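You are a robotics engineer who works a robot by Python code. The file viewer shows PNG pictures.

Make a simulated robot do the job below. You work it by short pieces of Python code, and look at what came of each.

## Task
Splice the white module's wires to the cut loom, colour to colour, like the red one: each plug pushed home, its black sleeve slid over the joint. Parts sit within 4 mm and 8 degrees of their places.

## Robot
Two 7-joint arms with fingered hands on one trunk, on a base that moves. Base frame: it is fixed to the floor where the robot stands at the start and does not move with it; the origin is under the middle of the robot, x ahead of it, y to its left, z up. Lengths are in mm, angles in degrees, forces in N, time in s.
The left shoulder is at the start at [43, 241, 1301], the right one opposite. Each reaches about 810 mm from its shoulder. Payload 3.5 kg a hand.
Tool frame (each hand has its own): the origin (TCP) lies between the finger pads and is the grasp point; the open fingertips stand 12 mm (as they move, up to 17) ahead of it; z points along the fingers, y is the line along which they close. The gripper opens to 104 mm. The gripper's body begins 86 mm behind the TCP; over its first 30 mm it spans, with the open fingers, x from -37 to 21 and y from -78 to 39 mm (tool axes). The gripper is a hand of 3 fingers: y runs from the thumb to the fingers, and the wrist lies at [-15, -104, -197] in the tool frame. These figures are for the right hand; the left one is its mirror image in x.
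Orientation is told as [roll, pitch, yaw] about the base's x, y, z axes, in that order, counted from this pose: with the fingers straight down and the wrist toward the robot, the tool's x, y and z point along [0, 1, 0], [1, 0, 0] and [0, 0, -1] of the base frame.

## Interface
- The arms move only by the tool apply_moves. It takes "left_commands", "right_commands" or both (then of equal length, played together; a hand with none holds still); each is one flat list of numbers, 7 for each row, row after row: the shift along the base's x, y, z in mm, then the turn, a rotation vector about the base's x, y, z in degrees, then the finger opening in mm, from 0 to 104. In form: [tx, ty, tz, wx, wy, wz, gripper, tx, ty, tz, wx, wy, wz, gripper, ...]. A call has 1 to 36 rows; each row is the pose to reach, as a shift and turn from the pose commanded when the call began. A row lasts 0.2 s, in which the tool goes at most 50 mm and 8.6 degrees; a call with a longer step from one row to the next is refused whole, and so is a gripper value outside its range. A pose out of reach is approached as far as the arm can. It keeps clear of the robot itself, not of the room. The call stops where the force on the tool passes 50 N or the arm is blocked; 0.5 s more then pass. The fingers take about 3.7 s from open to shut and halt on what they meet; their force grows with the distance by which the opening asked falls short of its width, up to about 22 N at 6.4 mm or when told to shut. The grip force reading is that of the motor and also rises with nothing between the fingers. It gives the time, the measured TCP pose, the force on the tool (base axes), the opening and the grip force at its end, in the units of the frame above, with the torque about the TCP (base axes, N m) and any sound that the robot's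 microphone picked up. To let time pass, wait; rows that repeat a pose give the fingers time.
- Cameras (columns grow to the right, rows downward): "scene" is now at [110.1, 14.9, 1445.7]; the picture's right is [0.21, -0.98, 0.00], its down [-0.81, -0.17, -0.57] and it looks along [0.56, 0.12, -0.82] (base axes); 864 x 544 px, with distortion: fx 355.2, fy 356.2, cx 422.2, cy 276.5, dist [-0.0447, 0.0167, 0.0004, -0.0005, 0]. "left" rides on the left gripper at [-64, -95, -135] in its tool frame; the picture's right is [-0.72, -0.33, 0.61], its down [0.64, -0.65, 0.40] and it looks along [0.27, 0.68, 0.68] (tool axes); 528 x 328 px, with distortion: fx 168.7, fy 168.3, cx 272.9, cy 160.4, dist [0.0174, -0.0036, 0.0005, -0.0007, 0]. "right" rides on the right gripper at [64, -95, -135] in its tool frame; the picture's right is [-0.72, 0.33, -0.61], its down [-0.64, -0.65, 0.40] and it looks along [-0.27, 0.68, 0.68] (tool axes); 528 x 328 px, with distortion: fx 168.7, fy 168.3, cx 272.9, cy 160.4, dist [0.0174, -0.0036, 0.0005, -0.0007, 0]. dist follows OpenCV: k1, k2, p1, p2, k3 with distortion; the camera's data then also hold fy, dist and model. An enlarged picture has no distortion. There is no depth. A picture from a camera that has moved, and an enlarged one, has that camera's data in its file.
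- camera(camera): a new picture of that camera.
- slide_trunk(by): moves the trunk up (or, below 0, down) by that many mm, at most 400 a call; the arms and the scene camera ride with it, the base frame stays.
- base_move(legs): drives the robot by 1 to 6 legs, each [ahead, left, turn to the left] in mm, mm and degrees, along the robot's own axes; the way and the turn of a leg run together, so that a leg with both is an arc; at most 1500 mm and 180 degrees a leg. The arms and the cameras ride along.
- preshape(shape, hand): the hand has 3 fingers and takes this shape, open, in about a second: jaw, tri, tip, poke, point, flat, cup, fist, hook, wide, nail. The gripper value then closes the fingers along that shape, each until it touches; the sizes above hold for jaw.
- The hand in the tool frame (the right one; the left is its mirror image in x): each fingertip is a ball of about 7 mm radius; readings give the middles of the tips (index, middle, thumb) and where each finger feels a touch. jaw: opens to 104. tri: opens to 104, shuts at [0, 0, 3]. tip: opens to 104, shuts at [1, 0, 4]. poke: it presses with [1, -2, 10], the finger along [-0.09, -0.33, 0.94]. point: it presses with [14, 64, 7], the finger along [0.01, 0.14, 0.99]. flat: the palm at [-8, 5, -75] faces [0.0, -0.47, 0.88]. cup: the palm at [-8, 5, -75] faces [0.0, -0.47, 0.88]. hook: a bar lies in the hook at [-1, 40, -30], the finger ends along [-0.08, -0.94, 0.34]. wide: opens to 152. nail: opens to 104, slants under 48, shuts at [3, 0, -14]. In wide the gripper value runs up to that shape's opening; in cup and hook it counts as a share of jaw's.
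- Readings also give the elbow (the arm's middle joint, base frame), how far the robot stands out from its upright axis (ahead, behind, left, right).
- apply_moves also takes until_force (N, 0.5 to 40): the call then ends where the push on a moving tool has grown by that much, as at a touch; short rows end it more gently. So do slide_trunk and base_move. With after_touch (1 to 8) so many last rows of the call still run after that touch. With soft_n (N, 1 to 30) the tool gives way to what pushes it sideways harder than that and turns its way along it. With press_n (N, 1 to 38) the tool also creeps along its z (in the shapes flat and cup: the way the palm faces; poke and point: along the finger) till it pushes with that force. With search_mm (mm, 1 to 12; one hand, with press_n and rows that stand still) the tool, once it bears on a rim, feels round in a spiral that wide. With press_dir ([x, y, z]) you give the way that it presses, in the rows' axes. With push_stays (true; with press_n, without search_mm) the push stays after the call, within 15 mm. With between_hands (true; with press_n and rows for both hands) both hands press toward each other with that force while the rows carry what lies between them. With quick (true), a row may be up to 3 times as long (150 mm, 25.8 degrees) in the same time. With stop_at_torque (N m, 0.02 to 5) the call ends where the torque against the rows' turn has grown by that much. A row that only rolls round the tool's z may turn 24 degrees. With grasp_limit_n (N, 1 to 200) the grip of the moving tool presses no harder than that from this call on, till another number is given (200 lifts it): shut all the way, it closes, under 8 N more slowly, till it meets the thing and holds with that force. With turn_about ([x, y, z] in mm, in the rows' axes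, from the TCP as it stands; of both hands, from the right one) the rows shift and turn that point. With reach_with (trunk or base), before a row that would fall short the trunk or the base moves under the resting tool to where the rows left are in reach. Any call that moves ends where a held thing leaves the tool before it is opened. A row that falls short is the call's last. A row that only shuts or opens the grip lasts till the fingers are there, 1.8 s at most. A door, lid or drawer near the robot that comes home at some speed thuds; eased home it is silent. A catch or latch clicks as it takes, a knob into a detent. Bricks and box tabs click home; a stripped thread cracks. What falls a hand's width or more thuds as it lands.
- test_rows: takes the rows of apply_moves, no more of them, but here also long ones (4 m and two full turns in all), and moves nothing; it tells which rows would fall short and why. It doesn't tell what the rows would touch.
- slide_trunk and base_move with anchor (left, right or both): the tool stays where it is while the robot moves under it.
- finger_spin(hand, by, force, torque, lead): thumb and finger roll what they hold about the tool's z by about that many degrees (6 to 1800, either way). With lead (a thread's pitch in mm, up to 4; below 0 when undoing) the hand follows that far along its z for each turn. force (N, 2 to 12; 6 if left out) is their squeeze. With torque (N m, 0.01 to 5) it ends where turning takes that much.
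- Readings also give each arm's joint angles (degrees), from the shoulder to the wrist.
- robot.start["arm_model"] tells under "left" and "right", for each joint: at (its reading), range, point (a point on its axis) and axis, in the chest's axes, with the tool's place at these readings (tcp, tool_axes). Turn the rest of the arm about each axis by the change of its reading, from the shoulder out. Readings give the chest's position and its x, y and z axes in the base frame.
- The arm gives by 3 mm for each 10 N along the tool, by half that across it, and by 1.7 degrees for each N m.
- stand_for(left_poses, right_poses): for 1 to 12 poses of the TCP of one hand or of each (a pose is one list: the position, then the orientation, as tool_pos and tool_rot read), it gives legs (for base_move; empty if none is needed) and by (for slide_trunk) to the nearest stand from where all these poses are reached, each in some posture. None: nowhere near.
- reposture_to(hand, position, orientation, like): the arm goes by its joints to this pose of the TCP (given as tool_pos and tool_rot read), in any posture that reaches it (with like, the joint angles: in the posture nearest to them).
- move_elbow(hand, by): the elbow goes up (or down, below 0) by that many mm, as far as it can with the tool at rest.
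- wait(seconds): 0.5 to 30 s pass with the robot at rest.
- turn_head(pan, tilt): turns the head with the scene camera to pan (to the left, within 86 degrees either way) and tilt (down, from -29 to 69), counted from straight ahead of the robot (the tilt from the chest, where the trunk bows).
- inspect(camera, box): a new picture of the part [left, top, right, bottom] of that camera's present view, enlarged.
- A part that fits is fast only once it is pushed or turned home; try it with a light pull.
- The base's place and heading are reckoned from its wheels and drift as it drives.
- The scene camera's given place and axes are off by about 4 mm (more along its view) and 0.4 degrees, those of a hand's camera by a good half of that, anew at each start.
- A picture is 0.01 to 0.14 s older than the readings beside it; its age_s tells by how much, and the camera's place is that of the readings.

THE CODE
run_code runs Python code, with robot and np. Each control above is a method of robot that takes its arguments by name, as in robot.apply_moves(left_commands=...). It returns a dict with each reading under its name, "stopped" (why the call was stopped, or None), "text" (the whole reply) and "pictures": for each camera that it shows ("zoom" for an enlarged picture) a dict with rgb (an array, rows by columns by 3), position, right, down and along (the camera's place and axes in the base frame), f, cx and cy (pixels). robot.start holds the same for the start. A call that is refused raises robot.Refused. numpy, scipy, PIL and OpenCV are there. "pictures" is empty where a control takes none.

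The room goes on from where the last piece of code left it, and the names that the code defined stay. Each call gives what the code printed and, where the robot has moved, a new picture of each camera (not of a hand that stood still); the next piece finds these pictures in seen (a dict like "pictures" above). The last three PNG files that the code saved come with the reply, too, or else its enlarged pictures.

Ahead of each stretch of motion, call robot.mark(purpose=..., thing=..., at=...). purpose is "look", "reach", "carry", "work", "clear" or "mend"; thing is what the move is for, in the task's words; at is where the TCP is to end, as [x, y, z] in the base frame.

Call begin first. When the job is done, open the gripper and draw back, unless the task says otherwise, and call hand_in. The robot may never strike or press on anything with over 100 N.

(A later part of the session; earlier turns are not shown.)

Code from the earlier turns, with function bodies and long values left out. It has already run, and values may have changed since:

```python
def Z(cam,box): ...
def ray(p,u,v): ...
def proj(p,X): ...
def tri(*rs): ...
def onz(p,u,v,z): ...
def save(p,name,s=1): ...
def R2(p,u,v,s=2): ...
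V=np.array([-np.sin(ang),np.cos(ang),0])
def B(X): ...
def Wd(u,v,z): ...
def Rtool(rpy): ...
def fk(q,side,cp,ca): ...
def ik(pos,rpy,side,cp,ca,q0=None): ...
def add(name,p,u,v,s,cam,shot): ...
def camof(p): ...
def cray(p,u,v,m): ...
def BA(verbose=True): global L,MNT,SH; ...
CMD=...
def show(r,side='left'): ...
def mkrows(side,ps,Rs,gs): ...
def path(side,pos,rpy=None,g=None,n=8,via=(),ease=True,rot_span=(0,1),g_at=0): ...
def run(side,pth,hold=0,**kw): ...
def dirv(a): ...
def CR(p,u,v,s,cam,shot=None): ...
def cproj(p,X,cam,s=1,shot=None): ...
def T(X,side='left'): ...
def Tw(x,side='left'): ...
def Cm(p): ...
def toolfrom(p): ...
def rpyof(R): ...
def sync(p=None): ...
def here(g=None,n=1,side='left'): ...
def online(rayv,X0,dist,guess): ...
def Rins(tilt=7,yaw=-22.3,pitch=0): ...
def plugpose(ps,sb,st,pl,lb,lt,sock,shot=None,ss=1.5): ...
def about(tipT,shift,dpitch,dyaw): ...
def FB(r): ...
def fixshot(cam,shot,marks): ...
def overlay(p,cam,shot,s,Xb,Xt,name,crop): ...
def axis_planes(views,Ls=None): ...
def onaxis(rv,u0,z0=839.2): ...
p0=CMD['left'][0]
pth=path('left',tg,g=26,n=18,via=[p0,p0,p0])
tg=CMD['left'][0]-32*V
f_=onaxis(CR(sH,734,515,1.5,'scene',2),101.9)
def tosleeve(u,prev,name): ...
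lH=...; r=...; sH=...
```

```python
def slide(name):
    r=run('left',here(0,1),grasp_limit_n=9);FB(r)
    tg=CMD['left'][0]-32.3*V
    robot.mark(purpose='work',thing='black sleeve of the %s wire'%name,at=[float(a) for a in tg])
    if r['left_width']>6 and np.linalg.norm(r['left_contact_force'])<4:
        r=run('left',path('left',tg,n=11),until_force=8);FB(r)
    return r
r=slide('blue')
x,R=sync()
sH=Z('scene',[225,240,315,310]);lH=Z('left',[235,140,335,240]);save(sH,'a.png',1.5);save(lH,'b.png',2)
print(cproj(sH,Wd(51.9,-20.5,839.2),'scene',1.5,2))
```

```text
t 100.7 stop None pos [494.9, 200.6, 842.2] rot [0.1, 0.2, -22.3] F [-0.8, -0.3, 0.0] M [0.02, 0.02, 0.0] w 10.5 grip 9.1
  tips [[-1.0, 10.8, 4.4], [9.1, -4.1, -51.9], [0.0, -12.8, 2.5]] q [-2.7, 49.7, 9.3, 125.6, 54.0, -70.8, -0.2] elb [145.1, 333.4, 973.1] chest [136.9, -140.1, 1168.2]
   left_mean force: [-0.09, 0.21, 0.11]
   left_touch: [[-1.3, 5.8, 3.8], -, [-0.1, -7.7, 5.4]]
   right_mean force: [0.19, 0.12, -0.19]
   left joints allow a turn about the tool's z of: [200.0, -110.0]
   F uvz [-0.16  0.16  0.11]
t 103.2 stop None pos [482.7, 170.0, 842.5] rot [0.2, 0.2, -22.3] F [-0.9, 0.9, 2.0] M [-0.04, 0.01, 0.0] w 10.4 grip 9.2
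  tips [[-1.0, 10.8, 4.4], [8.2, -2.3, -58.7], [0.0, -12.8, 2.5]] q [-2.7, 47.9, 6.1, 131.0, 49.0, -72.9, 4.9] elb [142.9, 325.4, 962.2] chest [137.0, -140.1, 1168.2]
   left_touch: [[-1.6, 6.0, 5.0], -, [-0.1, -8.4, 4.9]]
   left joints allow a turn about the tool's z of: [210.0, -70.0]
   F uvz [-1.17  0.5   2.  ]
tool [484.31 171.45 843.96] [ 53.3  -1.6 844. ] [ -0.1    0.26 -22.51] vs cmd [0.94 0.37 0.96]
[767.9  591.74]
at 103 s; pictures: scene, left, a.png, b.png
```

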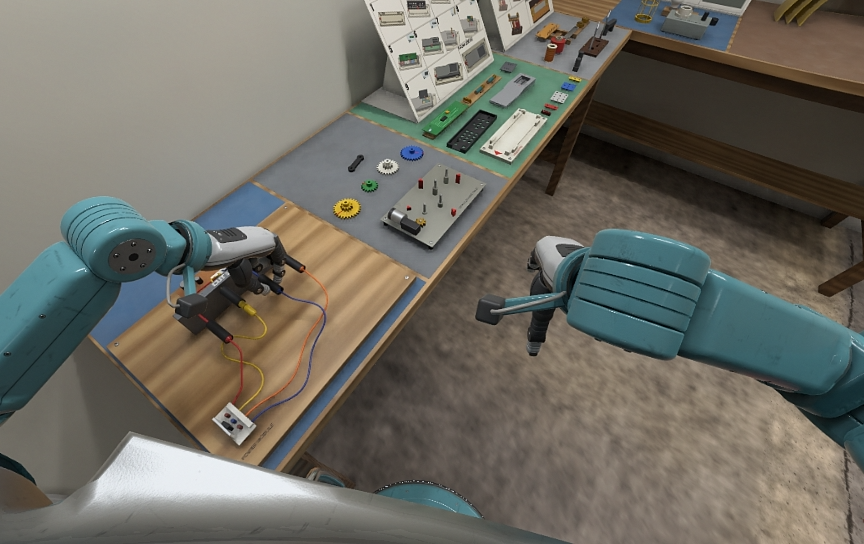

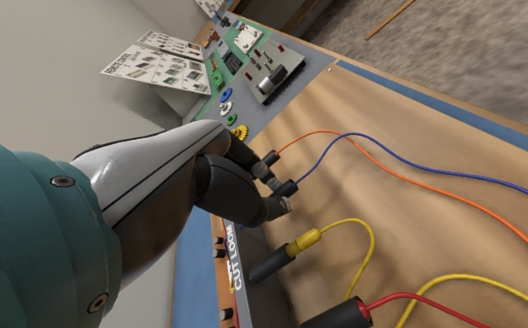

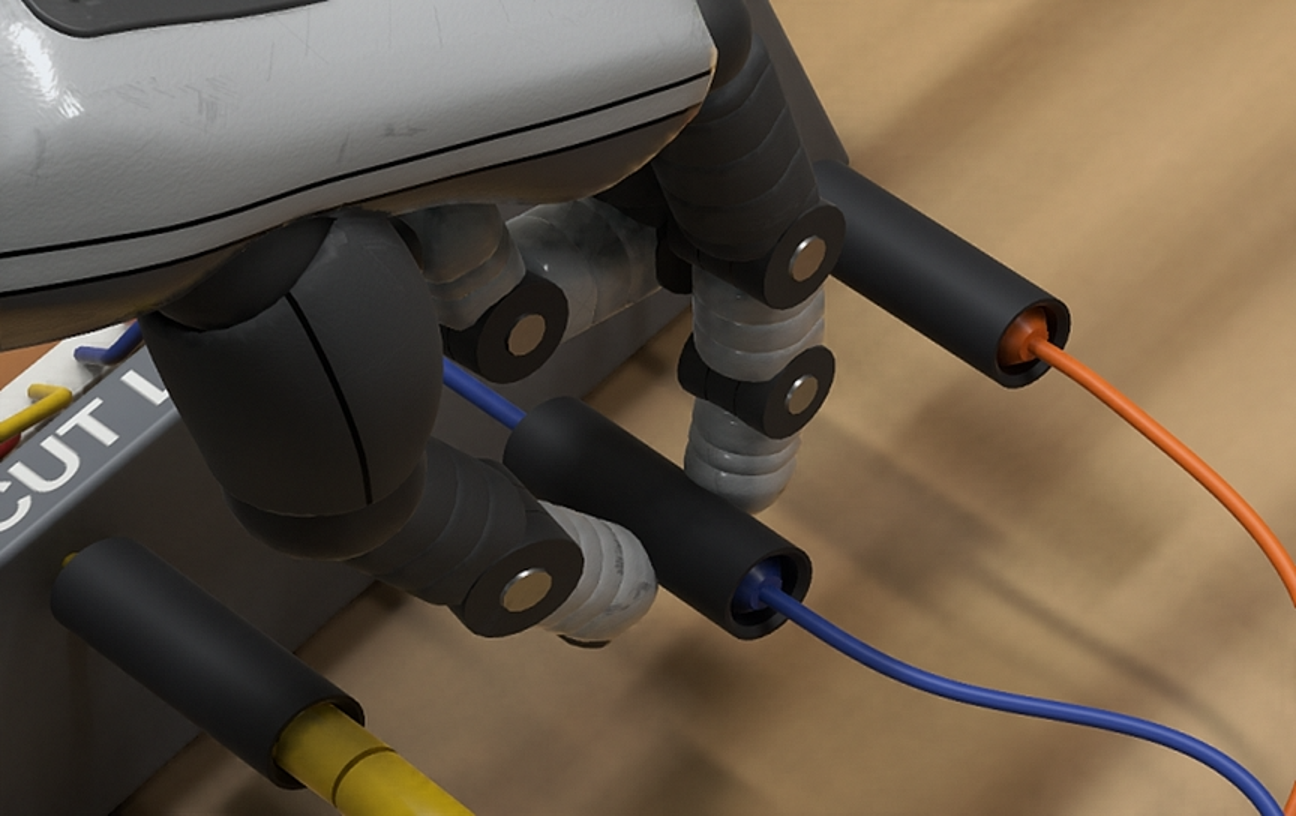

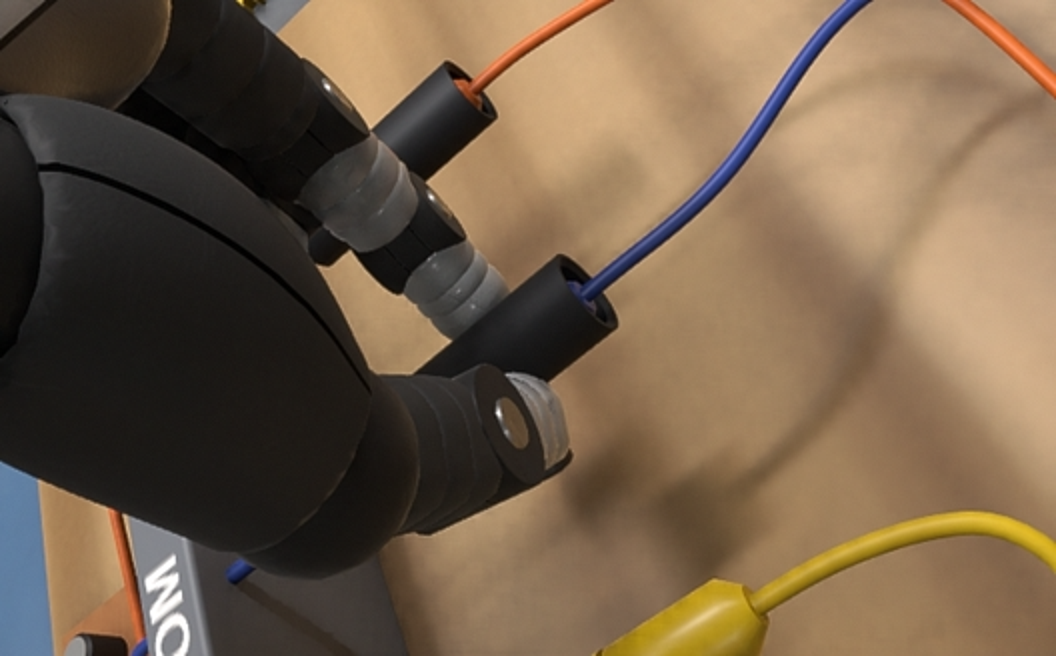

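```python
r=tosleeve(2.5,'blue','yellow');FB(r)
x,R=sync()
if not r['stopped'] and np.linalg.norm(x-CMD['left'][0])<2.5:
    r=run('left',here(0,1),grasp_limit_n=9);FB(r)
    tg=CMD['left'][0]-32*V
    robot.mark(purpose='work',thing='black sleeve of the yellow wire',at=[float(a) for a in tg])
    if r['left_width']>6 and np.linalg.norm(r['left_contact_force'])<4:
        r=run('left',path('left',tg,n=11),until_force=8);FB(r)
x,R=sync()
sH=Z('scene',[195,275,285,345]);lH=Z('left',[235,140,335,240]);save(sH,'a.png',1.5);save(lH,'b.png',2)
print(cproj(sH,Wd(1.9,-20.5,839.2),'scene',1.5,2))
```

```text
t 105.0 stop None pos [483.1, 169.8, 842.4] rot [0.1, 0.2, -22.3] F [-0.5, 0.1, 0.6] M [-0.02, -0.01, -0.02] w 24.9 grip 0.1
  tips [[-0.5, 20.1, 4.1], [9.4, -5.0, -48.6], [-0.3, -21.0, 3.3]] q [-2.6, 47.9, 6.0, 130.9, 49.0, -72.8, 4.9] elb [142.4, 327.2, 964.1] chest [137.0, -140.2, 1168.2]
   left_mean force: [-0.32, 0.09, 0.13]
   right_mean force: [-0.09, -0.07, -0.21]
   left joints allow a turn about the tool's z of: [210.0, -70.0]
clearance 4.194365417330314
t 108.3 stop None pos [447.9, 219.4, 842.2] rot [0.1, 0.2, -22.3] F [-0.2, -1.2, 0.3] M [0.02, 0.02, 0.01] w 24.9 grip 0.2
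  tips [[-0.5, 20.1, 4.1], [8.8, -4.5, -46.9], [-0.3, -21.0, 3.3]] q [-17.4, 46.8, 23.3, 131.1, 57.7, -70.1, -5.7] elb [90.4, 327.0, 975.6] chest [137.0, -140.1, 1168.2]
   left joints allow a turn about the tool's z of: [200.0, -110.0]
   F uvz [ 0.27 -1.19  0.3 ]
tool [449.32 219.74 842.91] [  2.7  30.  842.9] [ -0.1    0.17 -22.53] vs cmd [ 0.21 -0.12 -0.09]
t 109.8 stop None pos [448.1, 219.5, 842.6] rot [0.1, 0.2, -22.3] F [2.0, 0.7, 0.5] M [0.01, 0.05, -0.01] w 9.7 grip 9.1
  tips [[-1.4, 10.7, 4.4], [8.9, -3.5, -52.7], [0.3, -13.0, 2.9]] q [-17.4, 46.8, 23.4, 131.2, 57.7, -70.1, -5.7] elb [90.4, 327.0, 975.6] chest [137.0, -140.1, 1168.2]
   left_mean force: [0.26, 0.01, 0.32]
   left_touch: [[-0.7, 5.9, 5.5], -, [0.1, -8.5, 4.2]]
   right_mean force: [0.0, 0.07, 0.0]
   left joints allow a turn about the tool's z of: [200.0, -110.0]
   F uvz [0.24 0.11 0.32]
t 112.2 stop None pos [438.1, 190.4, 842.4] rot [0.2, 0.2, -22.3] F [0.5, 1.2, 3.6] M [0.0, -0.02, 0.03] w 7.9 grip 8.6
  tips [[-1.4, 10.7, 4.4], [10.2, -1.9, -59.0], [0.3, -13.0, 2.9]] q [-17.9, 45.1, 20.2, 136.7, 52.5, -71.5, -0.7] elb [86.6, 321.5, 970.3] chest [136.8, -140.2, 1168.3]
   left_touch: [[-0.8, 6.9, 5.7], -, [0.0, -8.0, 4.7]]
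   left joints allow a turn about the tool's z of: [220.0, -20.0]
   F uvz [0.01 1.3  3.6 ]
tool [437.88 190.48 844.39] [  3.2  -1.4 844.4] [ -0.12   0.23 -22.56] vs cmd [0.82 0.27 1.39]
[834.04 450.79]
at 112 s; pictures: scene, left, a.png, b.png
```

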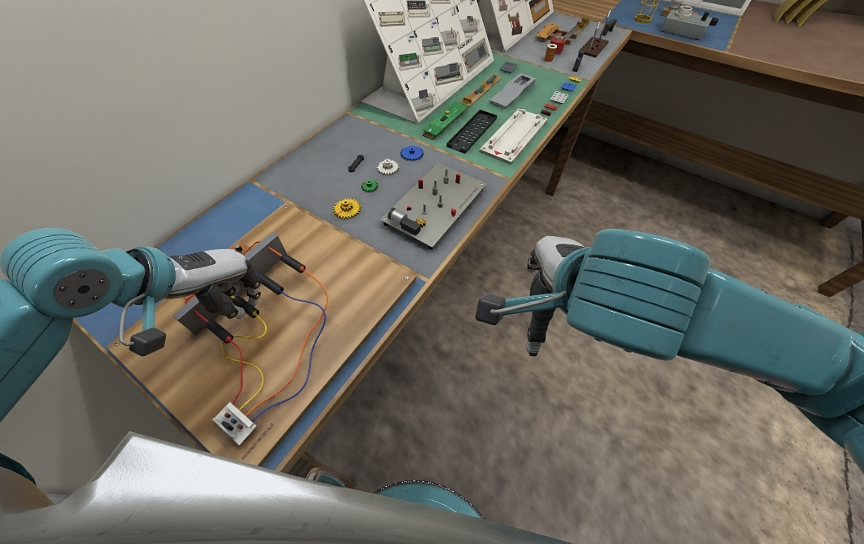

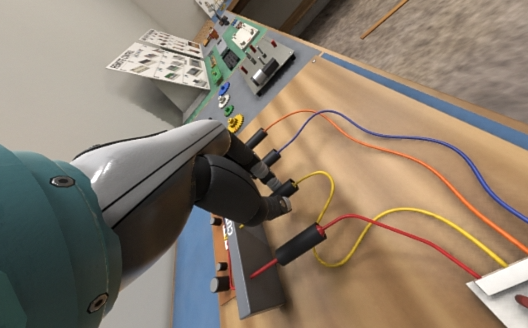

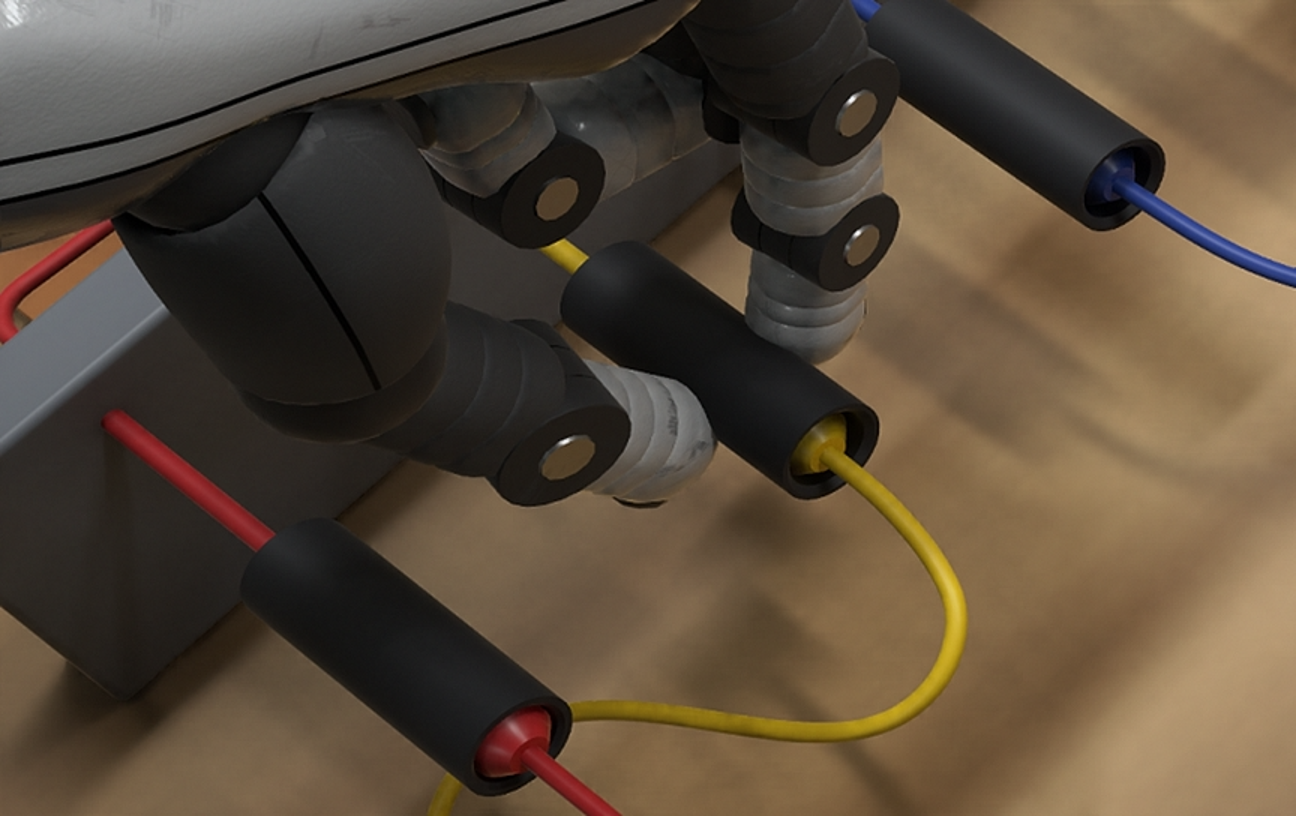

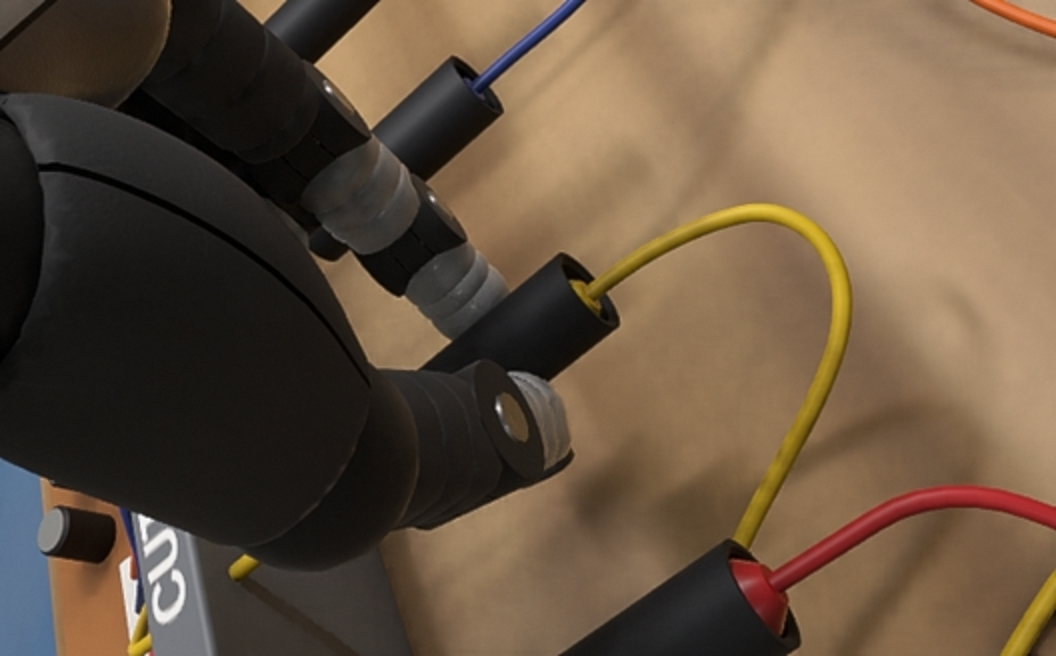

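```python
p0=CMD['left'][0];tg=Wd(25,65,955)
pth=path('left',tg,g=26,n=14,via=[p0+[0,0,70]]);pth=(pth[0],pth[1],[26]*5+[80]*9)
t=robot.test_rows(left_commands=mkrows('left',*pth));print(t['text'])
if 'every row' in t['text']:
    robot.mark(purpose='clear',thing='black sleeve of the yellow wire',at=[float(a) for a in tg])
    r=run('left',here(26,1))
    if r['left_width']>20: r=run('left',pth)
sH=Z('scene',[175,235,335,355]);lH=Z('left',[290,150,420,290]);save(sH,'a.png',1.5);save(lH,'b.png',2)
for u in (-48.2,1.9,51.9,101.9): print(u,cproj(sH,Wd(u,-20.7,839.2),'scene',1.5,2))
```

```text
every row is in reach
left fingertips at the last pose, as now bent (base frame): [[493.0, 238.0, 950.0], [484.0, 252.0, 1013.0], [471.0, 248.0, 951.0]]
t 113.8 stop None pos [437.2, 190.4, 841.7] rot [0.1, 0.2, -22.3] F [-0.7, 1.3, -0.1] M [-0.03, -0.01, 0.0] w 25.5 grip 0.1
  tips [[0.3, 21.7, 3.3], [8.9, -4.4, -49.1], [0.5, -20.5, 2.6]] q [-18.0, 45.0, 20.2, 136.7, 52.5, -71.4, -0.8] elb [86.6, 321.5, 970.3] chest [137.0, -140.2, 1168.2]
   left_mean force: [-0.07, 0.18, 1.23]
   right_mean force: [0.24, 0.16, 0.25]
   left joints allow a turn about the tool's z of: [220.0, -20.0]
t 116.9 stop None pos [483.0, 242.4, 954.0] rot [0.1, 0.2, -22.3] F [0.5, -0.7, 0.5] M [0.02, -0.02, -0.01] w 83.4 grip 0.0
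  tips [[0.3, 46.2, 4.3], [7.5, -4.0, -46.3], [-0.1, -47.8, 2.4]] q [-3.3, 61.1, 28.7, 128.0, 73.7, -80.9, 1.2] elb [152.7, 372.2, 1030.0] chest [137.0, -140.2, 1168.2]
   left joints allow a turn about the tool's z of: [190.0, -70.0]
-48.2 [475.09 706.69]
1.9 [657.88 535.49]
51.9 [824.95 379.  ]
101.9 [978.55 235.13]
at 117 s; pictures: scene, left, a.png, b.png
```

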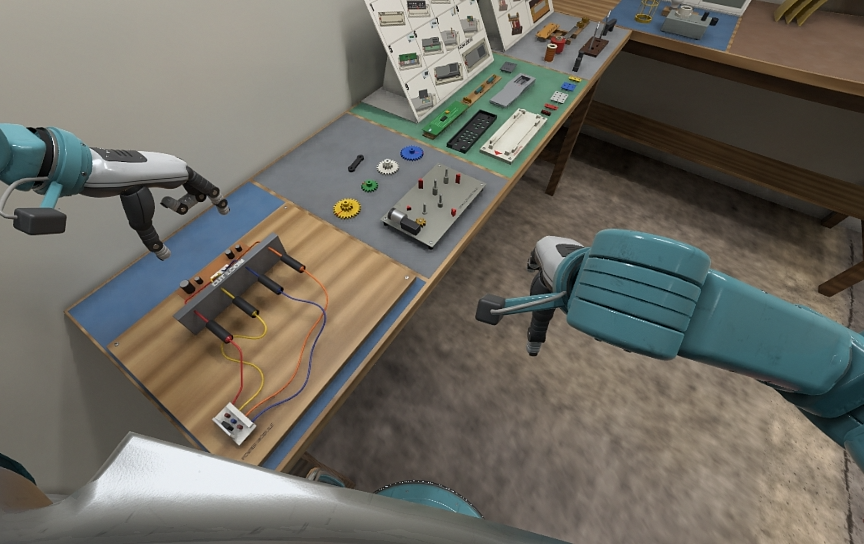

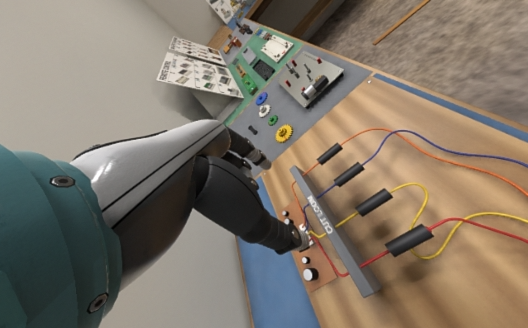

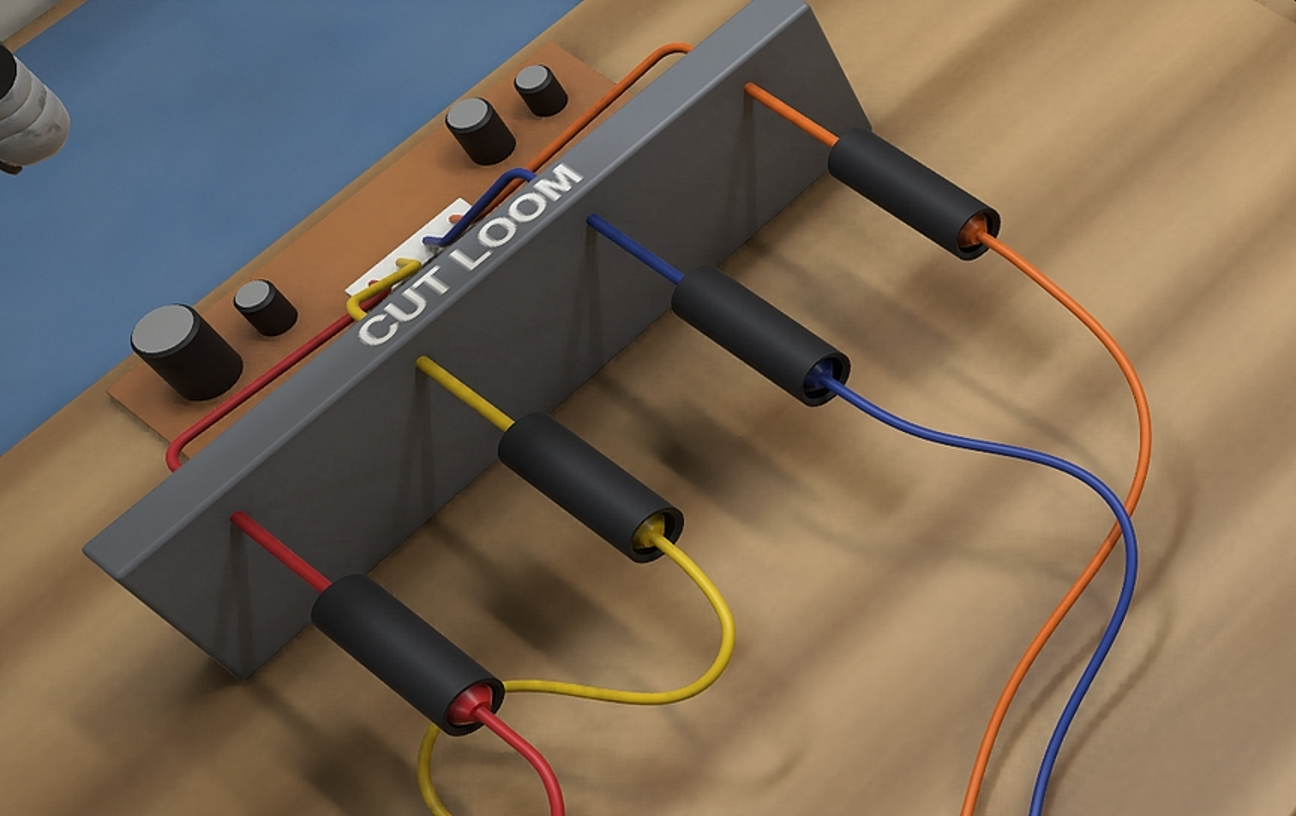

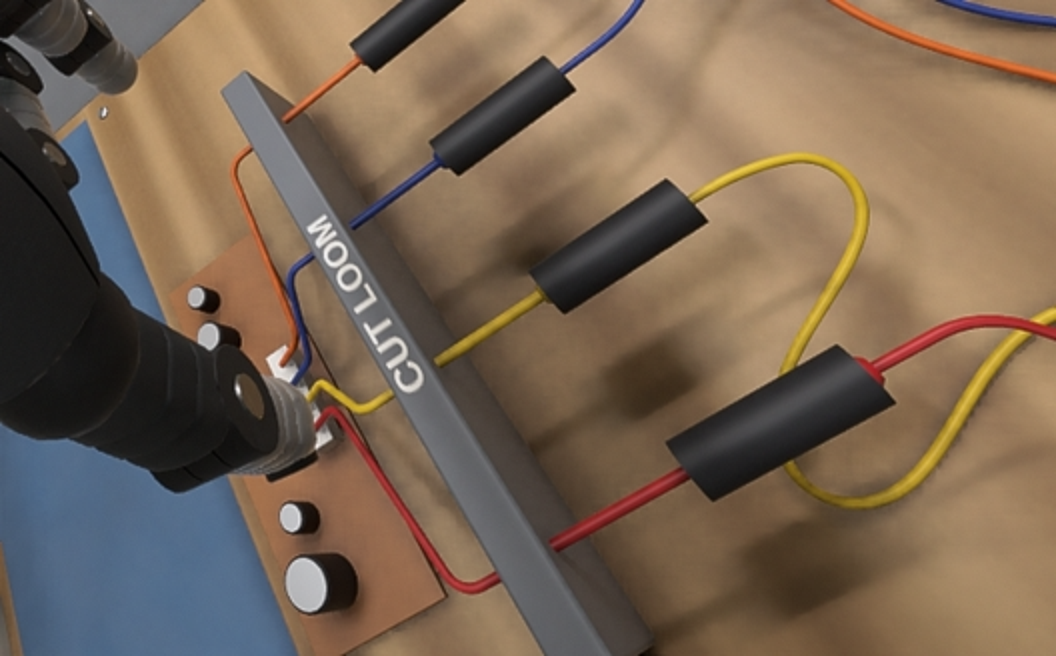

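Request:
hand_in()

```text
Handed in.
```

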